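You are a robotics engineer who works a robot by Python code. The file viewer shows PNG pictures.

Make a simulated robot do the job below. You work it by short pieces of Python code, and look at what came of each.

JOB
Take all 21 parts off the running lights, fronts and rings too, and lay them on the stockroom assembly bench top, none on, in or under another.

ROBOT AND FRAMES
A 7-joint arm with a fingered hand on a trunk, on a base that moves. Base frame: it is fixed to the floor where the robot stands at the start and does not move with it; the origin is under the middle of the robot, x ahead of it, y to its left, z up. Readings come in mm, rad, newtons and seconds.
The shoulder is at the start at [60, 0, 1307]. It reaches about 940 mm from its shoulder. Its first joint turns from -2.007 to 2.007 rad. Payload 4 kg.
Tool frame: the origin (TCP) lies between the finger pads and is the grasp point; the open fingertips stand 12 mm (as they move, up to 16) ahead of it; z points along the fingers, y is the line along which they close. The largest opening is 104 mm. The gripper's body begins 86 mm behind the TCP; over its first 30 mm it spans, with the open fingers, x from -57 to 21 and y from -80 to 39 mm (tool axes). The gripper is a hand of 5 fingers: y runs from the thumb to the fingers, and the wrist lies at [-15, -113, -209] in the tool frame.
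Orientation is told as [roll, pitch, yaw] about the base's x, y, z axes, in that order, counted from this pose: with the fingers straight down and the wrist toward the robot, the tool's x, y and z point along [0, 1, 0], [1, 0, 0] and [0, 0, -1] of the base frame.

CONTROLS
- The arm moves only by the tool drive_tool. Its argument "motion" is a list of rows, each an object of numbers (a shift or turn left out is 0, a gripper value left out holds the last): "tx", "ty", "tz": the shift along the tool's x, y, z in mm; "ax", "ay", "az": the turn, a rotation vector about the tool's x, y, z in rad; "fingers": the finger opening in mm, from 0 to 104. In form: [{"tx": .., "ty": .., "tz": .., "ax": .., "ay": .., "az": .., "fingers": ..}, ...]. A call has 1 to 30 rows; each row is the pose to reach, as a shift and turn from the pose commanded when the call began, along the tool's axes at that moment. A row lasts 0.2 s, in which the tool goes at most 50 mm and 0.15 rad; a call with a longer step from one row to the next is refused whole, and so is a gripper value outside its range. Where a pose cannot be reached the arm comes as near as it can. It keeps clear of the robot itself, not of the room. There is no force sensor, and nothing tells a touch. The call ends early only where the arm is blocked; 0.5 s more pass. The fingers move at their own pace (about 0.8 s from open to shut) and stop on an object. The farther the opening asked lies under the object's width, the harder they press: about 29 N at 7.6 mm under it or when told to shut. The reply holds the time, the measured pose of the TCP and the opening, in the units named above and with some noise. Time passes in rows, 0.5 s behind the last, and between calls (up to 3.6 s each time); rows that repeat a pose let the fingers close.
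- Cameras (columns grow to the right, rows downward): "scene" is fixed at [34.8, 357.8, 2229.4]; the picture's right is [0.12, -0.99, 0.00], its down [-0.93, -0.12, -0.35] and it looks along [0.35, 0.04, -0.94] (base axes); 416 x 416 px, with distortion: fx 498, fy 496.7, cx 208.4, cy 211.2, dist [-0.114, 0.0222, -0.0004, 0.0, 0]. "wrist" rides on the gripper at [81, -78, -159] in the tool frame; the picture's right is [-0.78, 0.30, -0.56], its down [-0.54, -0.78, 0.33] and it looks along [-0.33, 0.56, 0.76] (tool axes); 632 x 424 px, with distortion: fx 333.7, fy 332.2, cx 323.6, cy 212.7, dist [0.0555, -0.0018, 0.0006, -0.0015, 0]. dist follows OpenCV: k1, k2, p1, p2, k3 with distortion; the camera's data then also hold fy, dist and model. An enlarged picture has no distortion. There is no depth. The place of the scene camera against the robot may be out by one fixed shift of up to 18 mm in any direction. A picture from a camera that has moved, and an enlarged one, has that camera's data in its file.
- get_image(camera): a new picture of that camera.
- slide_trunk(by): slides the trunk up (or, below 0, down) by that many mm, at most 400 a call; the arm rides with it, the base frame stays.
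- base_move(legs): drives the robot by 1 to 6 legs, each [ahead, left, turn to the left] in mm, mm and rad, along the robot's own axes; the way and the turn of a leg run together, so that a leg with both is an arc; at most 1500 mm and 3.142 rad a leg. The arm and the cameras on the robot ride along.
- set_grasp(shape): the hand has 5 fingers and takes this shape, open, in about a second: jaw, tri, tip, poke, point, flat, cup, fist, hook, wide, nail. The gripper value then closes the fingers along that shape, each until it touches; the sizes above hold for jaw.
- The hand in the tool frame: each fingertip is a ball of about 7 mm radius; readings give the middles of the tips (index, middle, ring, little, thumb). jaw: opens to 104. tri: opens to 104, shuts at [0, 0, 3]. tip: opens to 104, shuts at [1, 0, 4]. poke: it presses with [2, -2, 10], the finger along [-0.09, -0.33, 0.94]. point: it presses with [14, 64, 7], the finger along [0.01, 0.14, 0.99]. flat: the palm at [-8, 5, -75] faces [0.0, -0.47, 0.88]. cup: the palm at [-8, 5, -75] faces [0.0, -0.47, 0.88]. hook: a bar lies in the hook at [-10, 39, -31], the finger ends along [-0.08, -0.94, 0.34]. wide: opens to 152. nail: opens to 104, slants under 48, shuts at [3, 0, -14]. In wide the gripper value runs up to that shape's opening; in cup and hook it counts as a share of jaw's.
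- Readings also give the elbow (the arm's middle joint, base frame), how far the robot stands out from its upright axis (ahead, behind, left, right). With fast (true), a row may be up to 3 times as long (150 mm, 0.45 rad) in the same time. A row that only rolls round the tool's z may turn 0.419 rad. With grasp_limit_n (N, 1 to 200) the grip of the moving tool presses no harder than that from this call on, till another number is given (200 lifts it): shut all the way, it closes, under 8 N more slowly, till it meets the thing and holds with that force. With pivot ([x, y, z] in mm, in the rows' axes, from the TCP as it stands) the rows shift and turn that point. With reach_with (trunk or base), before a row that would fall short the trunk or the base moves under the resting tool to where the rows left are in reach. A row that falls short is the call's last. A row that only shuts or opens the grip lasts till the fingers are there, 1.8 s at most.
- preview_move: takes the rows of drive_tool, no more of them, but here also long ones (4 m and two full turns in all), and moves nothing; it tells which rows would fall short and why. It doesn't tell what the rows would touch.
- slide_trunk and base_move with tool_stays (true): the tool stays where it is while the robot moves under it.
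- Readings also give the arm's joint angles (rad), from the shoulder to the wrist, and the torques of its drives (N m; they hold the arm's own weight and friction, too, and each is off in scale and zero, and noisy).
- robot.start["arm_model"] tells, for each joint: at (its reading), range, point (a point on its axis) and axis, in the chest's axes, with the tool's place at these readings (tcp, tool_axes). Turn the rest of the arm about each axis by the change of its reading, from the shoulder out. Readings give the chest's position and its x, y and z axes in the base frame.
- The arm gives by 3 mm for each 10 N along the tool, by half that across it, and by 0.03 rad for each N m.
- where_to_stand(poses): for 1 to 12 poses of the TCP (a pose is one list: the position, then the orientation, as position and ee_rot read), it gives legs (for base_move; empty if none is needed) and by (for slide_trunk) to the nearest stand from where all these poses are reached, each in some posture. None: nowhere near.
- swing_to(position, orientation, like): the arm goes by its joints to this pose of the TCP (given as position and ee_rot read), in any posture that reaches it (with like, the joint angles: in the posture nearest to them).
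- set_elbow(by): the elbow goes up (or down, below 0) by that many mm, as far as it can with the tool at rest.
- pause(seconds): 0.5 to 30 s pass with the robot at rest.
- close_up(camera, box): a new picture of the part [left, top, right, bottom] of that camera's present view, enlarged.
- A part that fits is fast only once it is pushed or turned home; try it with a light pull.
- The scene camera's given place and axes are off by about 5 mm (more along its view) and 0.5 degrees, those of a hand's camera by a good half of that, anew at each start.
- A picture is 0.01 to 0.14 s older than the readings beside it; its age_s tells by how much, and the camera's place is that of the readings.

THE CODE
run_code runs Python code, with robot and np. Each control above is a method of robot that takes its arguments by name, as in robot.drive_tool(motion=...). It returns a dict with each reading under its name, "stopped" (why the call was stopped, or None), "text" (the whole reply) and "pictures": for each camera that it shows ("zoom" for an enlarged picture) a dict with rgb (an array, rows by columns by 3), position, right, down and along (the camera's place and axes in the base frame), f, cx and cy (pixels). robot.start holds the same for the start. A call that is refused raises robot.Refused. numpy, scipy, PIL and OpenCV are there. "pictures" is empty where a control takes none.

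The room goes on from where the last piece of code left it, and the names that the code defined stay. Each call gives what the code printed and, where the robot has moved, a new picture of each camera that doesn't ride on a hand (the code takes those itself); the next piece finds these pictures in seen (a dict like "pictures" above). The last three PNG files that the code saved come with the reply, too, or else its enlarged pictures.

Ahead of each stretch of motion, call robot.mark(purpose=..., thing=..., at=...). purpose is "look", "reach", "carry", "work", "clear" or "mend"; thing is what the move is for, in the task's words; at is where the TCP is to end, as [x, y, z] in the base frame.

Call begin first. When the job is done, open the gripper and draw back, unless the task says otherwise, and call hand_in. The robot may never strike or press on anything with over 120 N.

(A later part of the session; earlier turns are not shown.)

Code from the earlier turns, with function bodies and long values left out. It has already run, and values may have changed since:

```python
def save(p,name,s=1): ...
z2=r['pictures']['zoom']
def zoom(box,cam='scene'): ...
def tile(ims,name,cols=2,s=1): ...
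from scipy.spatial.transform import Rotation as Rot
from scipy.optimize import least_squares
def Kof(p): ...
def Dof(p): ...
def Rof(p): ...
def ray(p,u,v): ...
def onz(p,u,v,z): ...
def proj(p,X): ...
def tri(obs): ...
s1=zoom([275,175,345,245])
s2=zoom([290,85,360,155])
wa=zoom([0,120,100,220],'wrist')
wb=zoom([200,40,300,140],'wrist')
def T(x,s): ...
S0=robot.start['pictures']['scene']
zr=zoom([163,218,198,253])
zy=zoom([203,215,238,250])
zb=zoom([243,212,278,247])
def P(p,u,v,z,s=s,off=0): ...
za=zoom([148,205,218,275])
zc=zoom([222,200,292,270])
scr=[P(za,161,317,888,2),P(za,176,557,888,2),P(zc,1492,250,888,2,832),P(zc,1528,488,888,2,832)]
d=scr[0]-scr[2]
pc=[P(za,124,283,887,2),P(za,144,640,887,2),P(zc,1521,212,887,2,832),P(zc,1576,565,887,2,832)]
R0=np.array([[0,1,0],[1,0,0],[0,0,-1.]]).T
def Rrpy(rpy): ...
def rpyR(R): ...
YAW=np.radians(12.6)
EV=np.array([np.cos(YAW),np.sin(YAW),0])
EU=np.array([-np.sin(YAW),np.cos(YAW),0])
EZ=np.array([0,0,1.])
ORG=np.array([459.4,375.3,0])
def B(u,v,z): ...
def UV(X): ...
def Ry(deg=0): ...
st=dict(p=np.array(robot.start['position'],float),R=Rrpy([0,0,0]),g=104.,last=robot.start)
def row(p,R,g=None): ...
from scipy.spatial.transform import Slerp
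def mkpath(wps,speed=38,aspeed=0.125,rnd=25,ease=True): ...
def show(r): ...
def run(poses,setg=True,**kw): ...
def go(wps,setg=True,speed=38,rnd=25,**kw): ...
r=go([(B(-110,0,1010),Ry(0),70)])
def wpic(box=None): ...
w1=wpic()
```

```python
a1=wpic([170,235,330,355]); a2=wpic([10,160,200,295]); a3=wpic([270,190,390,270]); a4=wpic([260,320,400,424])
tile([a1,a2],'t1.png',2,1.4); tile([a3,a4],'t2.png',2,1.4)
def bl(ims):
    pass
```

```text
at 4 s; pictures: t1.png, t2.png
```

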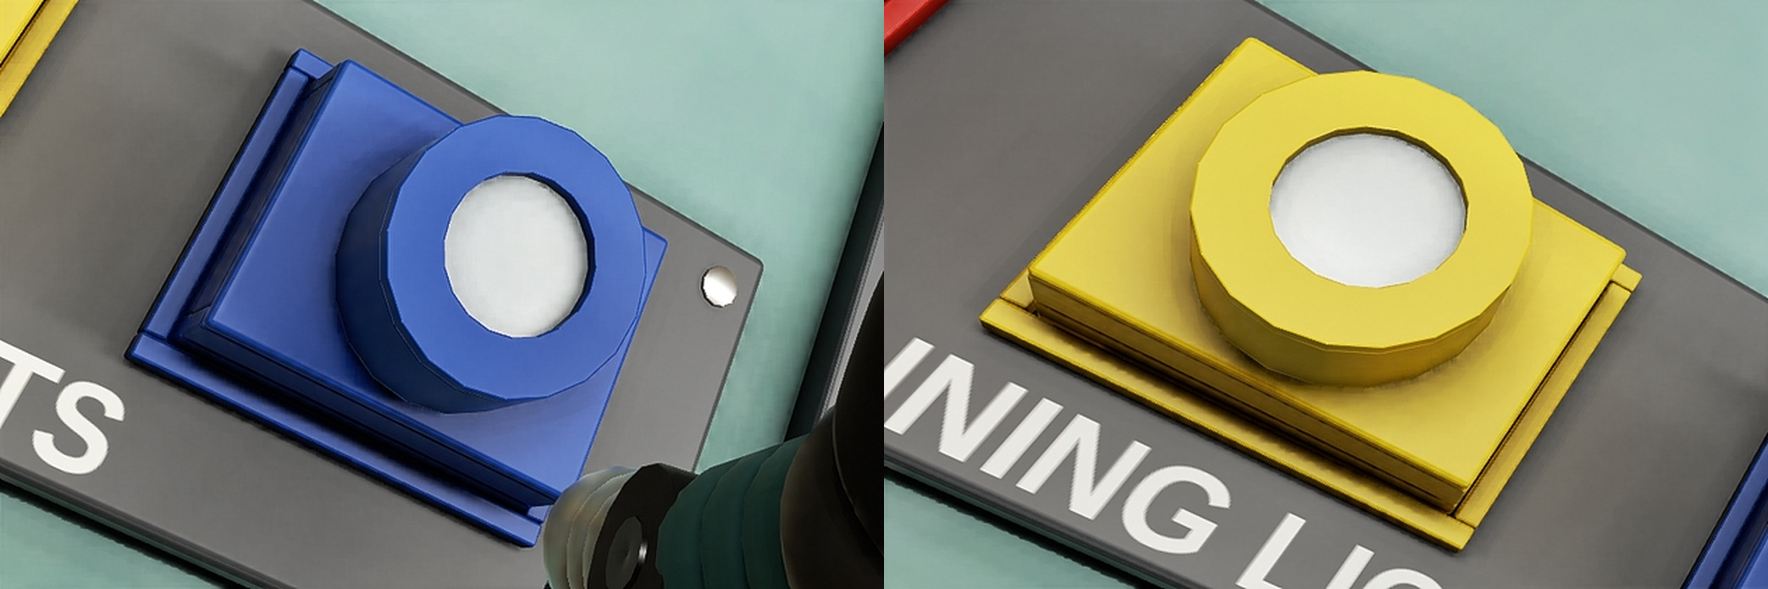

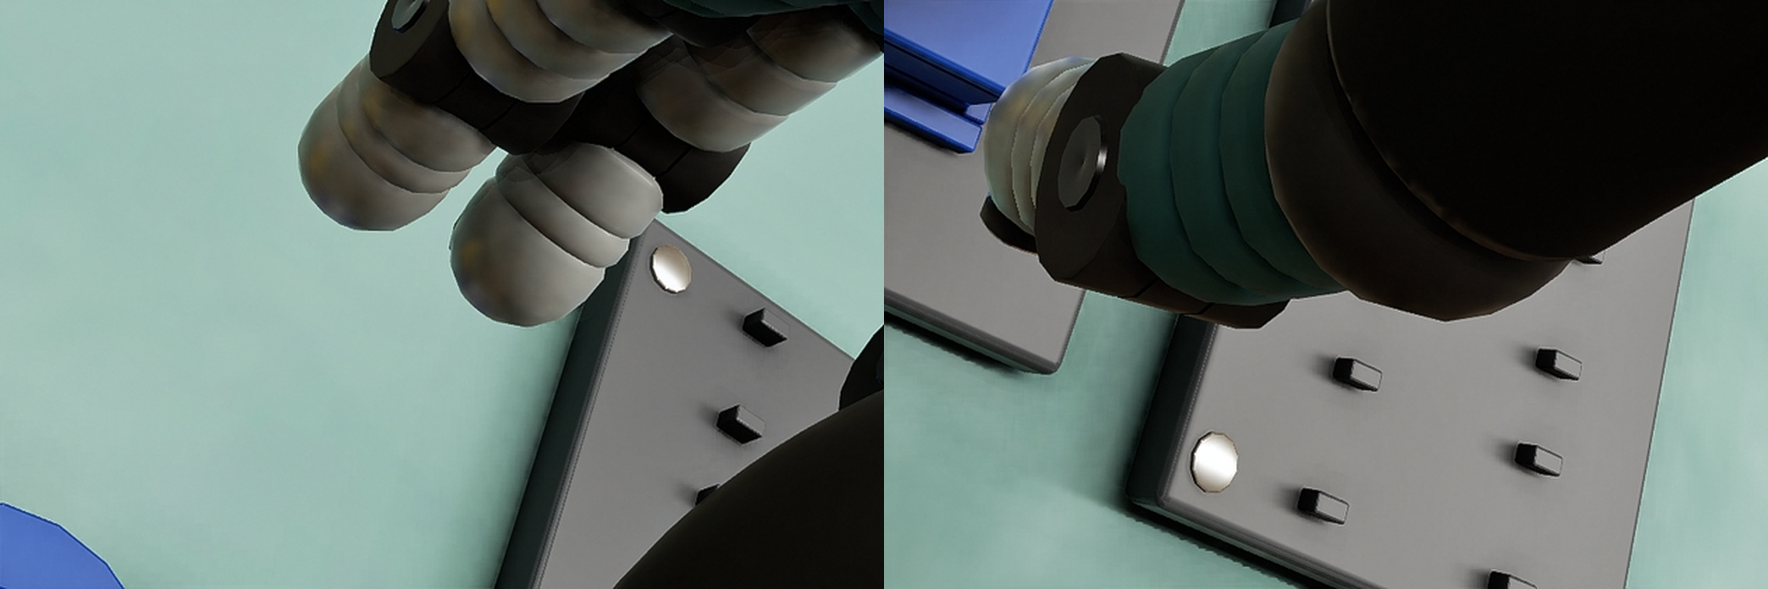

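```python
def Q(p,u,v,s=1.4,off=0,offv=0): return (p,T(u-off,s),T(v-offv,s))
s_=582/416
pts={
'b_bl':[Q(zb,1241,191,s_,1164),Q(a1,346,60)],
'b_br':[Q(zb,1628,156,s_,1164),Q(a1,667,240)],
'b_fl':[Q(zb,1276,458,s_,1164),Q(a1,206,322)],
'b_ring':[Q(zb,1467,260,s_,1164),Q(a1,519,255)],
'y_bl':[Q(zy,674,198,s_,582),Q(a2,1250,37,off=884)],
'y_br':[Q(zy,1062,164,s_,582),Q(a2,1626,251,off=884)],
'y_fr':[Q(zy,1093,432,s_,582),Q(a2,1467,489,off=884)],
'y_fl':[Q(zy,699,468,s_,582),Q(a2,1028,270,off=884)],
'y_ring':[Q(zy,886,270,s_,582),Q(a2,1369,206,off=884)],
'yf_fl':[Q(zy,676,529,s_,582),Q(a2,980,318,off=884)],
'yf_fr':[Q(zy,1117,489,s_,582),Q(a2,1462,549,off=884)],
'scr_br':[Q(zc,1492,250,2,832),Q(a1,719,286)],
'rack_bl':[Q(s1,118,145,2),Q(a3,671,269)],
}
for k,v in pts.items():
    X,e=tri(v);print(k,UV(X),e)
r=st['last'];Rm=Rrpy(r['ee_rot']);pm=np.array(r['position'])
tips=np.array(r['fingertips'])@Rm.T+pm
print(proj(a3,tips[:2])*1.4, proj(a4,tips[4])*1.4+[884,0], a3['f']*1.4*7/np.linalg.norm(tips[0]-a3['position']))
print(Rm.T@(a3['position']-pm), np.round(Rof(a3)@Rm,3).tolist())
```

```text
b_bl [-74.1  20.3 925.1] [2.2, 2.2]
b_br [-144.2   28.7  903.1] [2.7, 2.7]
b_fl [-84.3  -7.4 858.1] [1.1, 1.1]
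b_ring [-111.7    6.   923.7] [2.4, 2.4]
y_bl [ 32.7  23.  918.7] [1.8, 1.8]
y_br [-29.5   8.1 958.4] [0.7, 0.7]
y_fr [-32.7 -15.8 889.9] [2.4, 2.4]
y_fl [ 33.9 -20.8 909.5] [2.6, 2.6]
y_ring [  0.6  -2.9 950.4] [2.1, 2.1]
yf_fl [ 38.4 -25.6 890.9] [2.6, 2.6]
yf_fr [-38.3 -17.9 858.6] [2.0, 2.0]
scr_br [-167.3   34.5  882.2] [2.5, 2.5]
rack_bl [-201.3  134.   891.2] [2.3, 2.3]
[[398.6 185.9]
 [547.3 280.6]] [[1092.8  183.3]] 80.2107428627133
[  81.   -76.4 -159.1] [[-0.776, 0.297, -0.557], [-0.535, -0.778, 0.331], [-0.335, 0.554, 0.762]]
at 4 s; pictures: none, as the robot has not moved
```

```python
for i in range(5):
    r=robot.get_image(camera='wrist');p=r['pictures']['wrist']
    print(list(r.keys()) if i==0 else '',np.round(p['position'],2),np.round(p['along'],4).tolist(),r.get('position'),r.get('ee_rot'),r.get('t'))
print(r['text'])
for p in (a1,a2,a3,a4): print(p['position'],p['f'])
```

```text
['stopped', 'text', 'taken', 'pictures'] [ 389.9  331.6 1167.7] [0.6109, -0.2085, -0.7637] None None None
 [ 389.9  331.6 1167.7] [0.6109, -0.2085, -0.7637] None None None
 [ 389.9  331.6 1167.7] [0.6109, -0.2085, -0.7637] None None None
 [ 389.9  331.6 1167.7] [0.6109, -0.2085, -0.7637] None None None
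 [ 389.9  331.6 1167.7] [0.6109, -0.2085, -0.7637] None None None
taken
[ 389.9  331.6 1167.7] 1177.4
[ 389.9  331.6 1167.7] 1048.3
[ 389.9  331.6 1167.7] 1752.0
[ 389.9  331.6 1167.7] 1394.9
at 4 s; pictures: none, as the robot has not moved
```

```python
CP=np.array([81,-78,-159.]);CR=np.array([[-0.7755,0.2968,-0.5574],[-0.5352,-0.7777,0.3306],[-0.3353,0.5544,0.7617]])
u_,_,vt=np.linalg.svd(CR);CR=u_@vt
def tool_of(p):
    R=Rof(p).T@CR; return np.array(p['position'])-R@CP,R
def iswrist(p): return p['position'][2]<2000
cal=dict(w=np.zeros(6),s=np.zeros(6))
def fix(p,c=None):
    c=c or cal; x=c['w'] if iswrist(p) else c['s']; q=dict(p);R=Rof(p)
    q['position']=np.array(p['position'])+R.T@x[:3]
    Rn=Rot.from_rotvec(x[3:]/1000).as_matrix()@R
    q['right'],q['down'],q['along']=Rn;return q
OBS=[] # (name,pic,u,v,sigma_px)
def add(n,q,sg=1.0): OBS.append((n,q[0],q[1],q[2],sg))
for k,v in pts.items():
    for q in v: add(k,q)
for n,uv in zip(('r_bl','r_br','r_fr','r_fl'),[(103,212),(491,175),(517,441),(123,478)]): add(n,Q(zr,*uv,s_))
add('r_ring',Q(zr,300,281,s_));add('b_fr',Q(zb,1665,422,s_,1164))
add('scr_bl',Q(za,161,317,2));add('scr_fl',Q(za,176,557,2));add('scr_fr',Q(zc,1528,488,2,832))
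add('rack_br',Q(s1,420,118,2));add('rack_br',(wa,233,194))
add('bench_br',Q(s2,1316,326,2,832),2);add('bench_br',(wb,865-632,112),2)
add('post',Q(s2,1600,291,2,832));add('post',(wb,1064-632,197))
add('rack_fl',Q(a4,1214,461,off=884));add('rack_fl',Q(z2,333.5,259.5,1),0.7)
add('bf_fl',Q(a1,130,352));add('bf_bl',Q(a1,304,48));add('bf_fl',Q(zb,1242,518,s_,1164));add('bf_bl',Q(zb,1202,202,s_,1164))
add('yf_br',Q(a2,1643,275,off=884));add('yf_br',Q(zy,1083,169,s_,582))
TIPS=[(a3,st['last']['fingertips'][0],T(377,1.4),T(153,1.4)),(a3,st['last']['fingertips'][1],T(526,1.4),T(250,1.4)),(a4,st['last']['fingertips'][4],T(1057-884,1.4),T(143,1.4))]
M=dict(ox=459.4,oy=375.3,yaw=12.6,d=110.,a=33.,b=23.5,zf=910.,zr=935.,fa=38.,fb=28.5,zn=891.,zs=888.,su=166.,sv1=24.,sv0=-36.)
FREE={'rack_bl':B(-201,134,888),'rack_br':B(-284,134,888),'rack_fl':B(-201,-50,888),'bench_br':B(-391,378,875),'post':np.array([924,5,895.])}
def mpoint(n,m,fr):
    if n in fr: return fr[n]
    y=np.radians(m['yaw']);ev=np.array([np.cos(y),np.sin(y),0]);eu=np.array([-np.sin(y),np.cos(y),0])
    Bm=lambda u,v,z:np.array([m['ox'],m['oy'],z])+u*eu+v*ev
    h,t=n.split('_');su=1 if t[-1]=='l' else -1;sv=1 if t[0]=='b' else -1
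    if h=='scr': return Bm(su*m['su'],m['sv1'] if sv>0 else m['sv0'],m['zs'])
    u0=dict(r=1,y=0,b=-1)[h[0]]*m['d']
    if t=='ring': return Bm(u0,0,m['zr'])
    if len(h)==2: return Bm(u0+su*m['fa'],sv*m['fb'],m['zn'])
    return Bm(u0+su*m['a'],sv*m['b'],m['zf'])
def bundle(verbose=True):
    global M,FREE
    mk=list(M);fk=list(FREE);poses=[]
    def pk(p): return tuple(np.round(p['position'],1))
    for o in OBS:
        if iswrist(o[1]) and pk(o[1]) not in poses: poses.append(pk(o[1]))
    x0=np.r_[cal['w'],cal['s'],[M[k] for k in mk],np.concatenate([FREE[k] for k in fk]),np.zeros(6*len(poses))]
    def unp(x):
        i=12+len(mk);j=i+3*len(fk)
        return dict(w=x[:6],s=x[6:12]),dict(zip(mk,x[12:i])),dict(zip(fk,x[i:j].reshape(-1,3))),x[j:].reshape(-1,6)
    def pr(q,X):
        c=Rof(q)@(X-q['position'])
        return proj(q,X)[0] if q.get('dist') is not None else np.array([q['f']*c[0]/c[2]+q['cx'],q['f']*c[1]/c[2]+q['cy']])
    def res(x):
        c,m,fr,pe=unp(x);R=[]
        for n,p,u,v,sg in OBS:
            cc=dict(c)
            if iswrist(p): cc['w']=c['w']+pe[poses.index(pk(p))]
            R+=list((pr(fix(p,cc),mpoint(n,m,fr))-[u,v])/sg/(1.5 if iswrist(p) else 1))
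        for p,t,u,v in TIPS:
            o,Rt=tool_of(p);R+=list((pr(fix(p,c),o+Rt@np.array(t))-[u,v])/6)
        R+=list(c['w']/[2.5,2.5,3,4,4,4])+list(c['s']/[8,8,10,7,7,7])+list((pe/[.5,.5,.5,1.2,1.2,1.2]).ravel())
        R+=[(fr[k][2]-m['zs'])/0.7 for k in fr if k.startswith('rack')]
        return np.array(R)
    s=least_squares(res,x0,loss='soft_l1');c,m,fr,pe=unp(s.x);cal.update(c);M=m;FREE=fr
    sd=np.sqrt(np.diag(np.linalg.pinv(s.jac.T@s.jac)))
    if verbose:
        print(cal,sd[:6]);print({k:(round(float(v),1),round(float(e),1)) for (k,v),e in zip(M.items(),sd[12:])});print({k:UV(v) for k,v in FREE.items()},pe)
        r=res(s.x);print('rms',r.std(),[(OBS[i][0],np.round(r[2*i:2*i+2],1)) for i in range(len(OBS)) if np.abs(r[2*i:2*i+2]).max()>2],r[2*len(OBS):2*len(OBS)+2*len(TIPS)])
bundle()
for n in('r_ring','y_ring','b_ring'):print(n,UV(mpoint(n,M,FREE)))
```

```text
{'w': array([ 3.5,  1.4, -0.8,  0.6,  4.5, -6.9]), 's': array([-1. , -5.5,  2.6,  0.7, -0.6, -6. ])} [1.1 0.9 1.9 3.3 4.3 3.2]
{'ox': (463.7, 1.5), 'oy': (376.5, 1.1), 'yaw': (12.2, 0.2), 'd': (110.2, 0.5), 'a': (32.8, 0.2), 'b': (23.6, 0.1), 'zf': (911.0, 2.3), 'zr': (935.5, 2.3), 'fa': (37.5, 0.2), 'fb': (28.5, 0.2), 'zn': (893.0, 2.4), 'zs': (888.4, 2.2), 'su': (166.4, 0.7), 'sv1': (30.0, 0.5), 'sv0': (-30.0, 0.6)}
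{'rack_bl': array([-203.9,  136.4,  888.6]), 'rack_br': array([-280.1,  135.8,  888.3]), 'rack_fl': array([-203.1,  -48.8,  888.4]), 'bench_br': array([-394.6,  384.6,  873.1]), 'post': array([-465.2,  374.9,  894.2])} [[-0.1  0.3  0.   0.5  0.5 -0. ]
 [ 0.1 -0.3 -0.  -0.5 -0.1 -0.4]]
rms 0.5919484212490843 [] [-0.3  0.1 -0.3 -0.2  2.   0.2]
r_ring [110.4   5.2 935.5]
y_ring [  0.3   4.4 935.5]
b_ring [-109.9    3.7  935.5]
at 4 s; pictures: none, as the robot has not moved
```

```python
def setframe():
    global YAW,EV,EU,ORG
    YAW=np.radians(M['yaw']);EV=np.array([np.cos(YAW),np.sin(YAW),0]);EU=np.array([-np.sin(YAW),np.cos(YAW),0]);ORG=np.array([M['ox'],M['oy'],0])
setframe()
robot.mark(purpose='reach',thing='blue ring',at=list(B(-110.2,0,929)))
r=go([(B(-110.2,0,929),Ry(0),62)],speed=30);print(r['fingertips'])
w2=wpic();save(w2,'w.png',2);print(UV(tool_of(w2)[0]))
b1=wpic([220,200,420,340]);b2=wpic([0,60,220,260]);tile([b1,b2],'t1.png',2,1.4)
```

```text
t 5.8 uvz [-110.5   -1.6  928.5] cmd [-110.2   -0.   929. ] rot [ 0.   0.3 12.4] gap 62.3 stopped None
[[8.2, 38.5, 4.1], [-9.4, 38.6, 3.7], [-24.8, -5.9, -54.6], [-36.4, -8.0, -62.1], [0.3, -39.0, 2.1]]
[-111.5   -1.7  928.9]
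at 6 s; pictures: scene, w.png, t1.png
```

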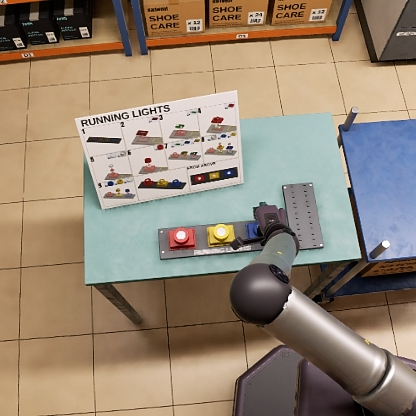

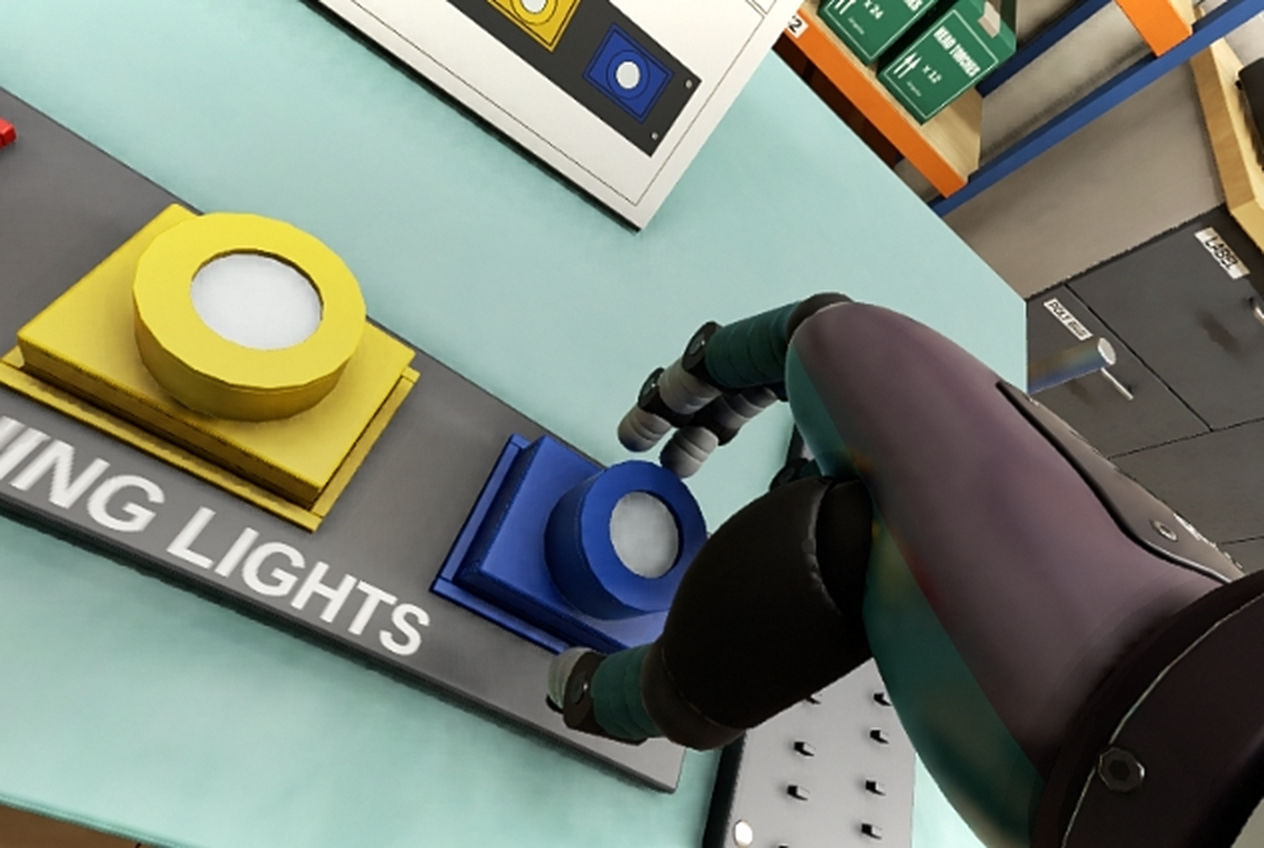

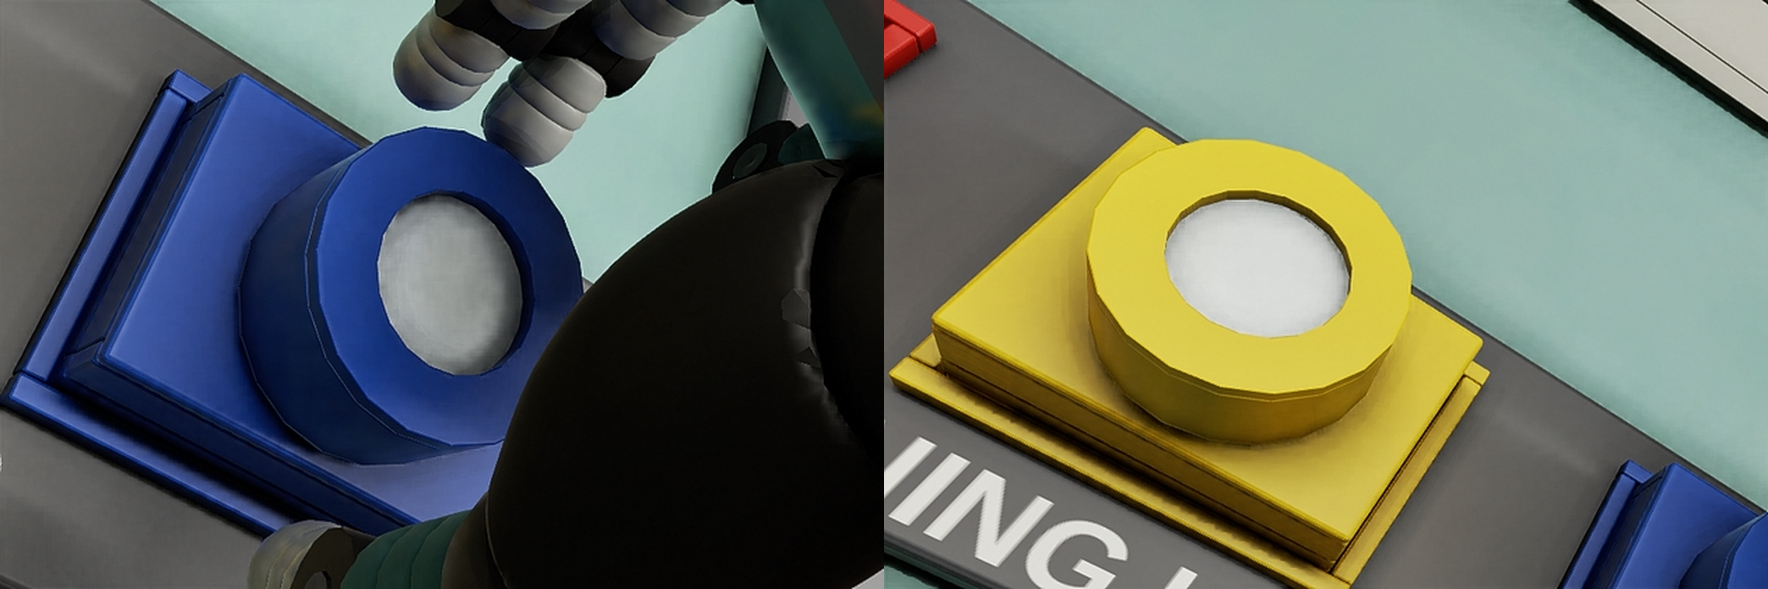

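```python
for n,uv in {'b_bl':(242,73),'b_fl':(103,360),'b_ring':(456,283),'bf_bl':(177,69),'bf_fl':(3,397)}.items(): add(n,Q(b1,*uv))
for n,uv in {'y_bl':(1146,126),'y_br':(1485,342),'y_fr':(1347,541),'y_fl':(931,317),'y_ring':(1257,261),'yf_br':(1491,372),'yf_fl':(889,372),'bf_bl':(1629,460),'b_bl':(1673,463)}.items(): add(n,Q(b2,*uv,off=884))
b3=wpic([320,364,410,424]); b4=wpic([500,150,590,210]); b5=wpic([275,85,365,145])
add('rack_fl',Q(w2,743,832,2),0.4);add('post',Q(w2,1105,351,2),0.6)
TIPS.append((b1,st['last']['fingertips'][0],T(438,1.4),T(65,1.4)));TIPS.append((b1,st['last']['fingertips'][1],T(527,1.4),T(122,1.4)))
bundle()
for n in('r_ring','y_ring','b_ring'):print(n,UV(mpoint(n,M,FREE)))
X,e=tri([(fix(w2),T(638,2),T(231,2)),(fix(w1),T(566,2),T(307,2)),(fix(S0),243,183)]);print('sheet corner',UV(X),e)
```

```text
{'w': array([ 3.5,  1.1, -1.1,  1.1,  3.7, -5. ]), 's': array([ 0.3, -6.9,  4.4,  1.7, -0.4, -6. ])} [0.9 0.8 1.9 3.1 3.3 2.7]
{'ox': (463.5, 1.3), 'oy': (375.4, 1.0), 'yaw': (12.2, 0.2), 'd': (109.9, 0.5), 'a': (32.7, 0.1), 'b': (23.5, 0.1), 'zf': (912.2, 2.1), 'zr': (936.6, 2.0), 'fa': (37.5, 0.2), 'fb': (28.4, 0.1), 'zn': (894.0, 2.1), 'zs': (889.8, 2.1), 'su': (166.0, 0.7), 'sv1': (29.9, 0.5), 'sv0': (-30.0, 0.5)}
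{'rack_bl': array([-203.7,  132.6,  890.1]), 'rack_br': array([-279.9,  132.4,  889.7]), 'rack_fl': array([-204.4,  -51.9,  889.9]), 'bench_br': array([-392.2,  381.1,  874.5]), 'post': array([-462.6,  372.1,  895.5])} [[ 0.4  0.6  0.1  1.  -0.1 -0.1]
 [ 0.1 -0.3 -0.1 -0.4 -0.1 -0.5]
 [-0.8 -0.1 -0.1 -0.3  0.6  0.2]]
rms 0.6496753587053731 [('y_ring', array([2.5, 1.2]))] [-0.5  0.4 -0.5 -0.   1.7  0.2  0.3 -0.6  0.4 -0.4]
r_ring [108.9  -0.4 936.6]
y_ring [ -1.   -0.4 936.6]
b_ring [-111.    -0.4  936.6]
sheet corner [-84.  160.6 881. ] [1.1, 1.1, 0.5]
at 6 s; pictures: 059_zoom.png, 060_zoom.png, 061_zoom.png
```

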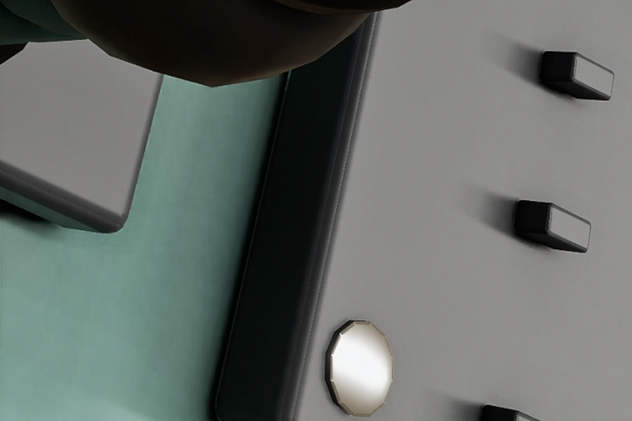

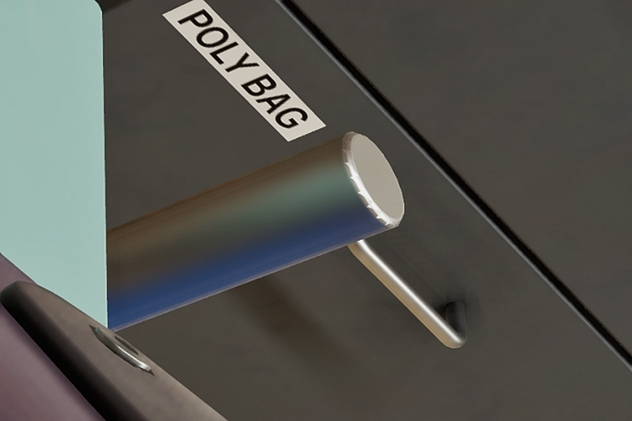

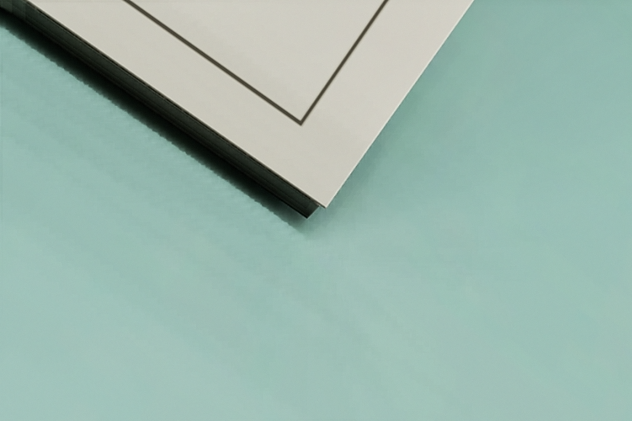

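```python
setframe()
R_=Ry(0)
r=run([(B(-110,0.8,929),R_,62),(B(-110,0.8,929),R_,0)][1:]+[(B(-110,0.8,929),R_,0)]*2,grasp_limit_n=25);print(r['fingertips'],r['joint torques'])
c0=wpic([220,200,420,340])
robot.mark(purpose='work',thing='blue ring',at=list(B(-110,0.8,955)))
r=run([(B(-110,0.8,929+d),R_,0) for d in (3,7,12,18,26)]);print(r['fingertips'],r['joint torques'])
c1=wpic([220,200,420,340]);tile([c0,c1],'t1.png',2,1.4)
```

```text
t 8.3 uvz [-110.    -2.   929.7] cmd [-110.     0.8  929. ] rot [ 0.   0.2 12.4] gap 31.8 stopped None
[[8.4, 23.8, 4.8], [-9.8, 24.3, 4.2], [-25.6, -6.2, -64.2], [-36.6, -6.1, -70.3], [0.5, -25.7, 2.9]] [-1.05, -13.83, -2.81, -2.69, 0.2, -0.23, -0.09]
t 9.8 uvz [-109.6   -1.9  955. ] cmd [-110.     0.8  955. ] rot [ 0.   0.3 12.4] gap 30.9 stopped None
[[8.4, 23.8, 4.8], [-8.4, 21.6, 3.6], [-25.0, -3.4, -65.3], [-37.0, -5.0, -70.7], [1.6, -26.0, 3.0]] [-0.63, -14.69, -3.04, -4.13, 0.15, -0.25, -0.06]
at 10 s; pictures: scene, t1.png
```

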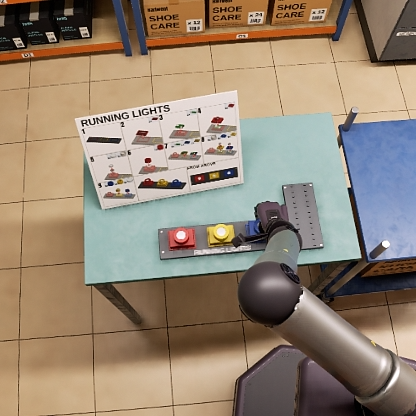

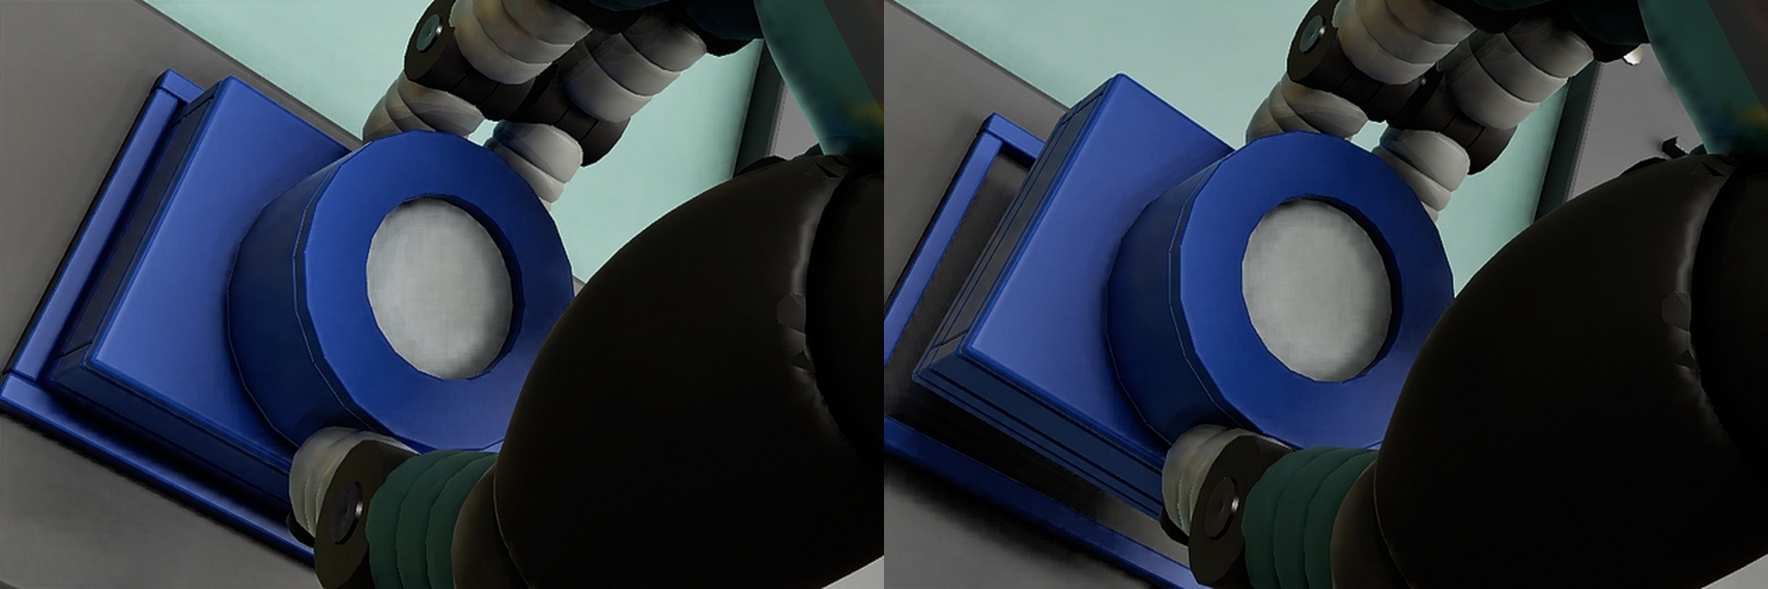

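```python
d1=wpic([205,215,310,285]);d2=wpic([205,270,310,340]);tile([d1,d2],'t1.png',2,1.4)
w3=wpic();save(w3,'w.png',2)
a=zoom([138,152,163,177]);b=zoom([150,140,175,165]);c=zoom([105,168,135,198]);tile([a,b,c],'t2.png',3,1.4)
```

```text
at 10 s; pictures: t1.png, w.png, t2.png
```

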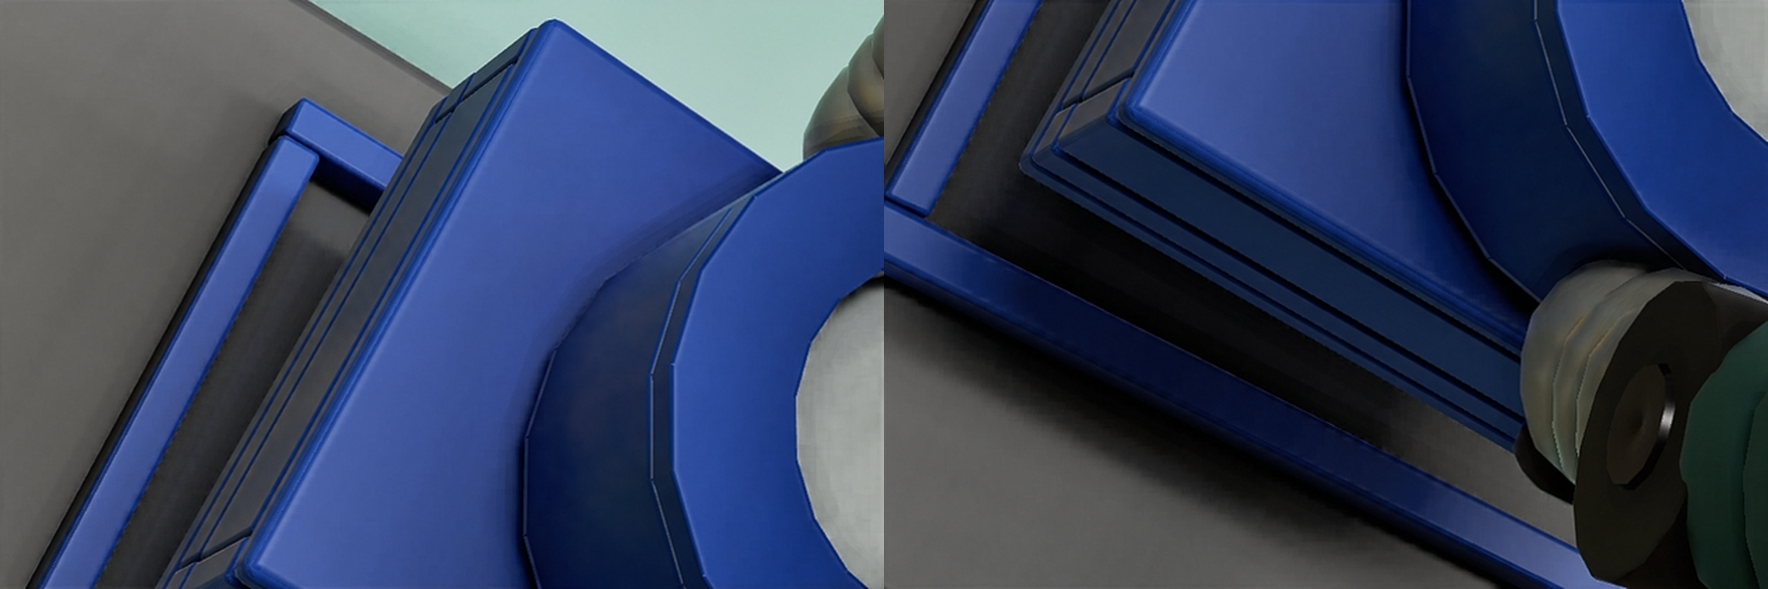

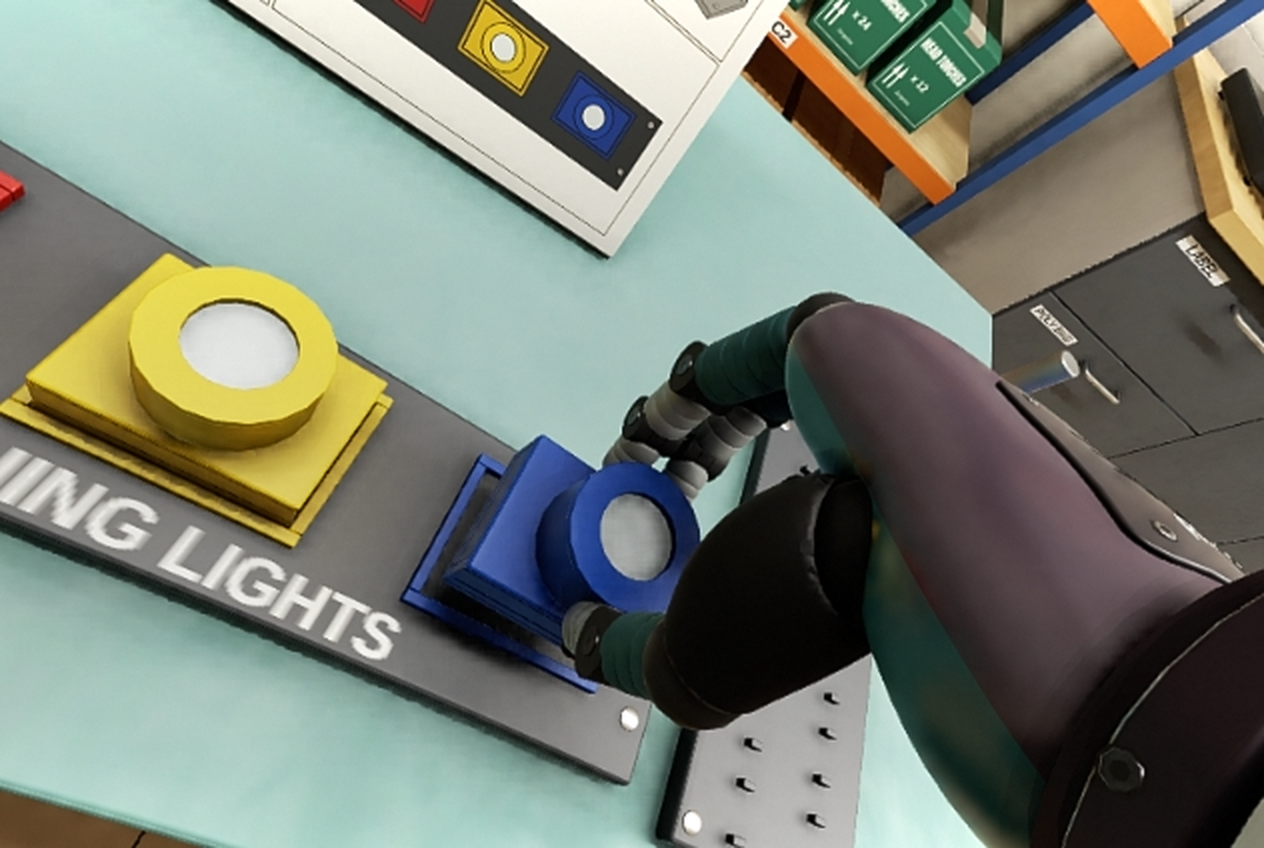

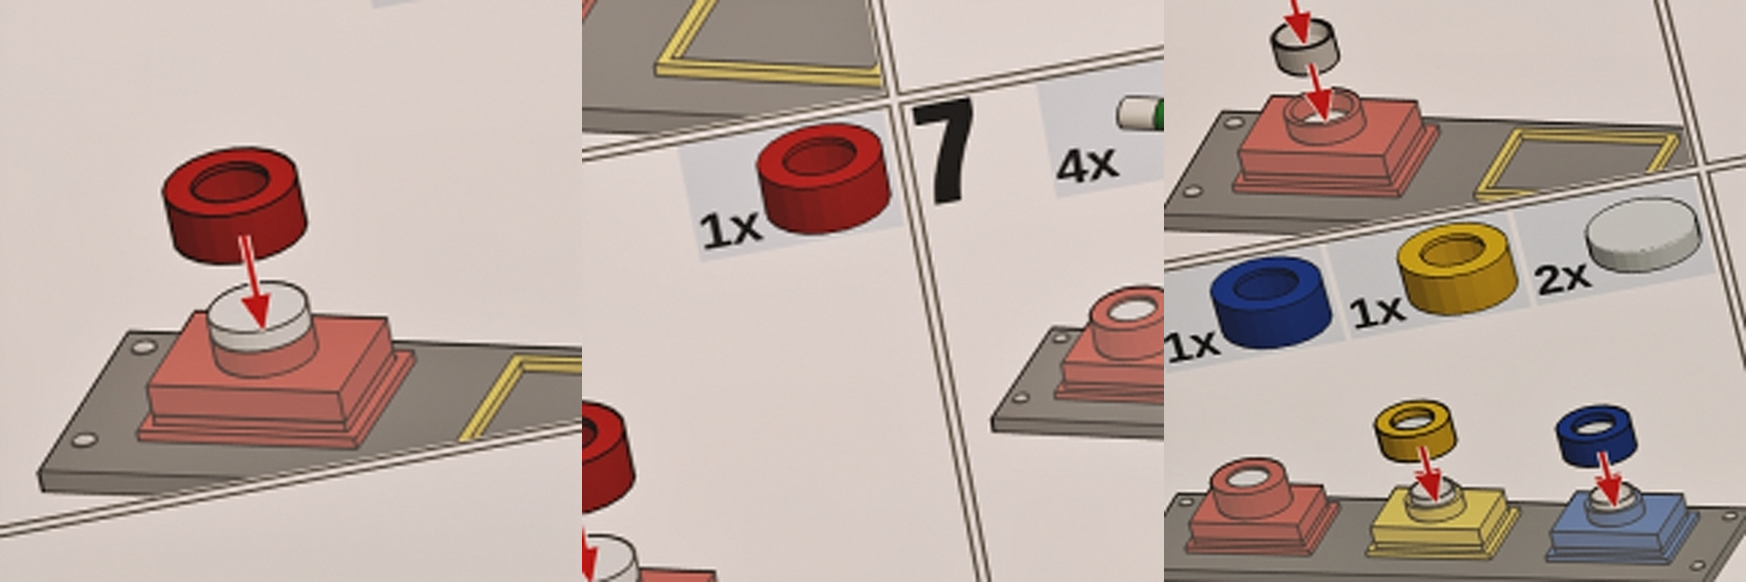

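```python
from PIL import ImageDraw
add('scr_fr',Q(w3,630,718,2),0.4);add('rack_fl',Q(w3,692,822,2),0.4);add('bf_bl',Q(d1,302,97));add('bf_bl',Q(c1,993,114,off=884));add('bf_fl',Q(w3,401,598,2),.5)
add('y_bl',Q(w3,168,253,2),.5);add('y_br',Q(w3,388,384,2),.5);add('y_fr',Q(w3,292,525,2),.5);add('y_fl',Q(w3,26,380,2),.5);add('y_ring',Q(w3,239,343,2),.5);add('yf_fr',Q(w3,293,547,2),.5)
bundle();setframe()
def fitpose(obs,x0,prior=None):
    def res(x):
        R=Rot.from_rotvec(np.radians(x[3:])).as_matrix();out=[]
        for l,(p,u,v) in obs:
            w=R@np.array(l,float)+x[:3];out+=list(proj(fix(p),B(w[1],w[0],w[2]))[0]-[u,v])
        if prior is not None: out+=list((x-x0)/np.array(prior))
        return np.array(out)
    s=least_squares(res,np.array(x0,float));return s.x,s.fun
# local axes: (v,u,z), origin at the middle of the front's top
A,Bb=M['a'],M['b'];hr=M['zr']-M['zf']
for nm,obs,z0 in [('before',[((Bb,A,0),Q(b1,242,73)),((-Bb,A,0),Q(b1,103,360)),((0,0,hr),Q(b1,456,283))],912),('closed',[((Bb,A,0),Q(c0,230,75)),((-Bb,A,0),Q(c0,93,362)),((0,0,hr),Q(c0,445,287))],912),
   ('lifted',[((Bb,A,0),Q(d1,553,19)),((-Bb,A,0),Q(d2,1124,112,off=884)),((-Bb,A,0),Q(d1,243,573)),((0,0,hr),Q(c1,1324,289,off=884))],938)]:
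    x,f=fitpose(obs,[0,-110,z0,0,0,0],[5,5,2,3,3,10]);print(nm,x,f)
for p in (b1,c0,c1): print(UV(tool_of(p)[0]),np.degrees(rpyR(tool_of(p)[1])))
print(UV(onz(fix(c0),T(168,1.4),T(69,1.4),M['zn'])),UV(onz(fix(b1),T(177,1.4),T(69,1.4),M['zn'])),UV(onz(fix(c1),T(993-884,1.4),T(114,1.4),M['zn'])))
```

```text
{'w': array([ 3.8,  1. , -1.2,  1.4,  5.3, -6.2]), 's': array([ 0.7, -7.3,  6.2,  1.6, -0.3, -6.9])} [0.9 0.8 1.9 3.2 3.3 2.7]
{'ox': (463.7, 1.3), 'oy': (375.4, 0.9), 'yaw': (12.2, 0.2), 'd': (109.7, 0.4), 'a': (32.6, 0.1), 'b': (23.5, 0.1), 'zf': (913.4, 2.0), 'zr': (937.8, 1.9), 'fa': (37.4, 0.2), 'fb': (28.4, 0.1), 'zn': (895.3, 2.0), 'zs': (890.9, 2.0), 'su': (165.7, 0.6), 'sv1': (29.9, 0.5), 'sv0': (-29.7, 0.4)}
{'rack_bl': array([-202.4,  132.9,  891.1]), 'rack_br': array([-278.5,  132.7,  890.7]), 'rack_fl': array([-203. ,  -51.2,  891. ]), 'bench_br': array([-390.9,  381. ,  875.1]), 'post': array([-461.3,  372.2,  895.8])} [[ 1.   0.3  0.1  0.7 -0.4 -0.1]
 [ 0.1 -0.3 -0.1 -0.4 -0.1 -0.6]
 [-0.3 -0.5 -0.3 -0.6  0.3  0.2]
 [-0.2  0.4  0.2  0.4  0.5 -0. ]
 [-0.1  0.  -0.   0.1  0.2  0. ]]
rms 0.959554626212263 [('y_ring', array([2.2, 1.1])), ('y_fr', array([ 3.6, -9.6]))] [-0.5  0.4 -0.5 -0.   1.8  0.2  0.3 -0.5  0.4 -0.4]
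before [   0.4 -111.1  912.2   -0.6   -0.8    0.3] [-0.1  0.   0.  -0.1  0.   0.1  0.1 -0.2  0.1 -0.2 -0.3  0. ]
closed [   2.  -110.8  910.6    1.    -0.6    0.8] [ 0.2  0.  -0.3  0.2  0.2 -0.2  0.4 -0.2 -0.7  0.3 -0.2  0.1]
lifted [  -1.4 -109.8  939.1   -0.1   -0.5   -2.7] [-0.1  0.   0.3  0.5 -0.2 -0.5 -0.1  0.1 -0.3  0.   0.5 -0.  -0.2 -0.3]
[-110.4   -1.4  928.9] [ 0.   0.2 12.3]
[-111.1    0.6  929.3] [-0.   0.  12.5]
[-111.3   -1.   955.7] [ 0.1  0.2 12.3]
[-72.5  29.2 895.3] [-73.   27.8 895.3] [-72.5  28.5 895.3]
at 10 s; pictures: none, as the robot has not moved
```

```python
OBS[:]=[o for o in OBS if not(o[0]=='y_fr' and o[1] is w3)];bundle(False);setframe()
print(UV(st['p']))
p0=UV(st['p']);R_=Rot.from_euler('z',2.9,degrees=True).as_matrix()@st['R']
robot.mark(purpose='mend',thing='blue light',at=list(B(p0[0],p0[1]+1.5,929)))
r=run([(B(p0[0],p0[1]+1.5,z),R_,0) for z in (947,939,934,931,929)])
e0=wpic([190,200,400,340])
save(e0,'t1.png',2)
```

```text
[-109.9    0.6  955. ]
t 11.4 uvz [-110.9    1.5  931. ] cmd [-109.9    2.1  929. ] rot [-0.1 -0.1 15. ] gap 30.8 stopped None
at 11 s; pictures: scene, t1.png
```

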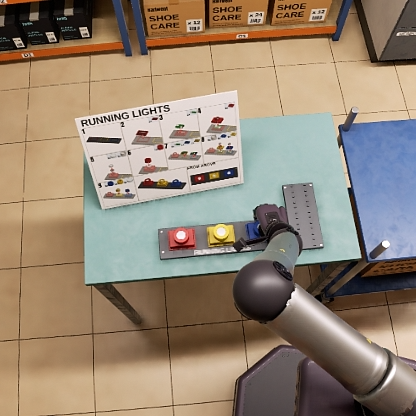

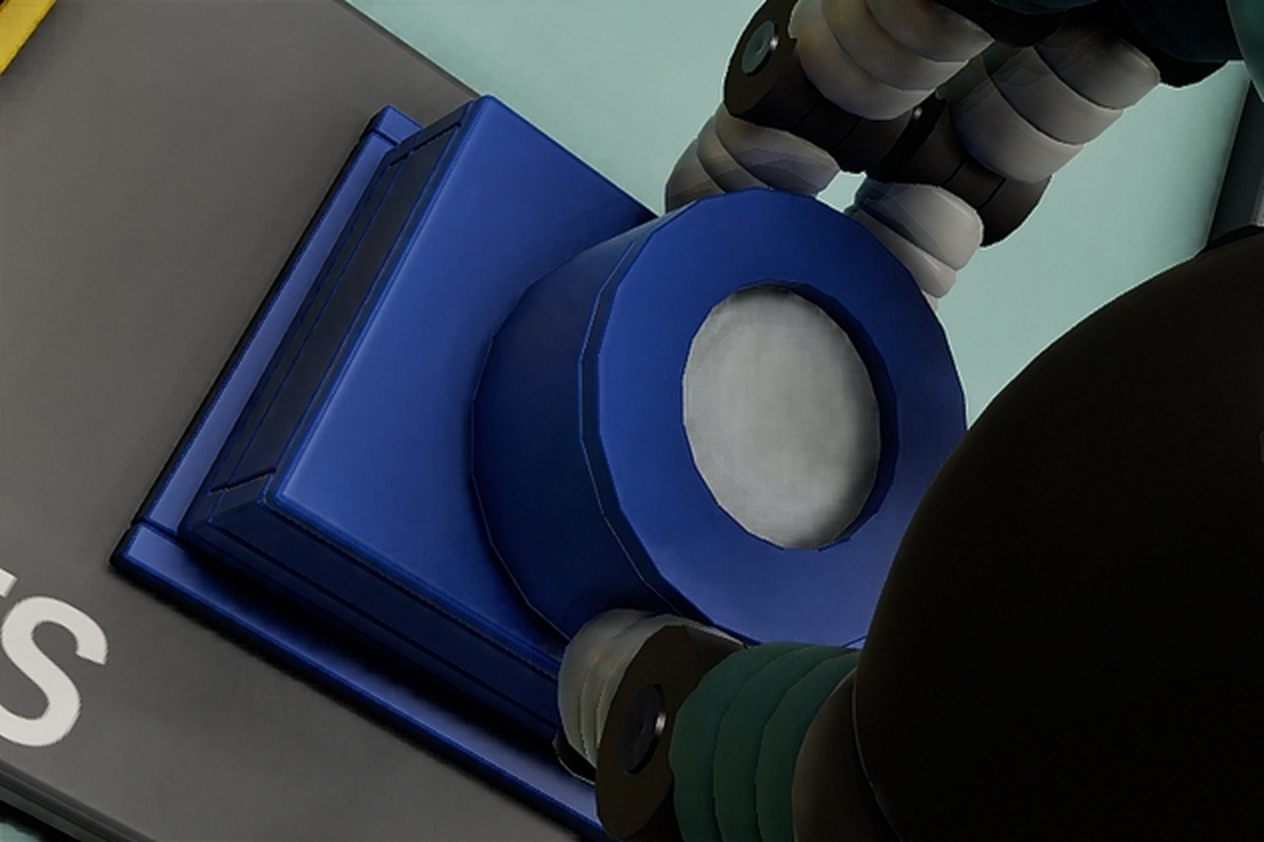

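```python
def refix(p,obs):
    """shift the camera (corrected) so that known fixed points fit; returns a corrected picture"""
    q=fix(p)
    def mk(x):
        qq=dict(q);qq['position']=q['position']+x[:3];Rn=Rot.from_rotvec(x[3:]/1000).as_matrix()@Rof(q);qq['right'],qq['down'],qq['along']=Rn;return qq
    def res(x):
        return np.r_[np.concatenate([proj(mk(x),X)[0]-uv for X,uv in obs]),x/[.7,.7,.7,1.5,1.5,1.5]]
    s=least_squares(res,np.zeros(6));return mk(s.x),s.x
def fitpose2(q,obs,x0,prior):
    def res(x):
        R=Rot.from_rotvec(np.radians(x[3:])).as_matrix();out=[]
        for l,uv in obs:
            w=R@np.array(l,float)+x[:3];out+=list(proj(q,B(w[1],w[0],w[2]))[0]-uv)
        return np.r_[out,(x-x0)/np.array(prior)]
    s=least_squares(res,np.array(x0,float));return s.x,s.fun
def px(u,v,s=2,off=0,offv=0): return np.array([T(u-off,s),T(v-offv,s)])
q,x=refix(e0,[(mpoint('bf_bl',M,FREE),px(386,105)),(mpoint('bf_fl',M,FREE),px(115,557))]);print(x)
print(fitpose2(q,[((Bb,A,0),px(485,95)),((-Bb,A,0),px(274,496)),((0,0,hr),px(790,414))],[0,-110,915,0,0,0],[5,5,2,3,3,10]))
print(M['zf'],st['last']['joint torques'])
```

```text
[-0.5 -0.7  0.1  0.6 -0.2  0.4]
(array([   1.4, -110.1,  913.4,    4.3,    0.6,    1. ]), array([ 0.4,  0.1, -0.4,  0.3,  0.1, -0.4,  0.3, -0. , -0.8,  1.4,  0.2,  0.1]))
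913.2932149770388 [-1.47, -13.03, -1.96, -3.61, 0.08, -0.41, -0.21]
at 11 s; pictures: none, as the robot has not moved
```

```python
p0=UV(st['p']);R_=Rot.from_euler('z',-0.6,degrees=True).as_matrix()@st['R']
r=run([(B(p0[0]-1.2,p0[1]-0.4,930),R_,0),(B(p0[0]-2.4,p0[1]-0.8,929.5),R_,0),(B(p0[0]-2.0,p0[1]-0.8,927),R_,0),(B(p0[0]-1.2,p0[1]-0.8,924.5),R_,0)]);print(r['joint torques'],r['fingertips'])
e1=wpic([190,200,400,340])
save(e1,'t1.png',2)
```

```text
t 12.5 uvz [-111.2   -0.3  930.8] cmd [-111.1    1.3  924.5] rot [ 0.1 -0.2 14.5] gap 31.3 stopped None
[-1.47, -9.92, -0.88, -1.31, -0.44, 0.24, -0.36] [[8.4, 23.8, 4.8], [-9.1, 22.4, 4.3], [-25.0, -3.4, -65.3], [-37.0, -5.0, -70.7], [-0.4, -26.1, 3.3]]
at 13 s; pictures: scene, t1.png
```

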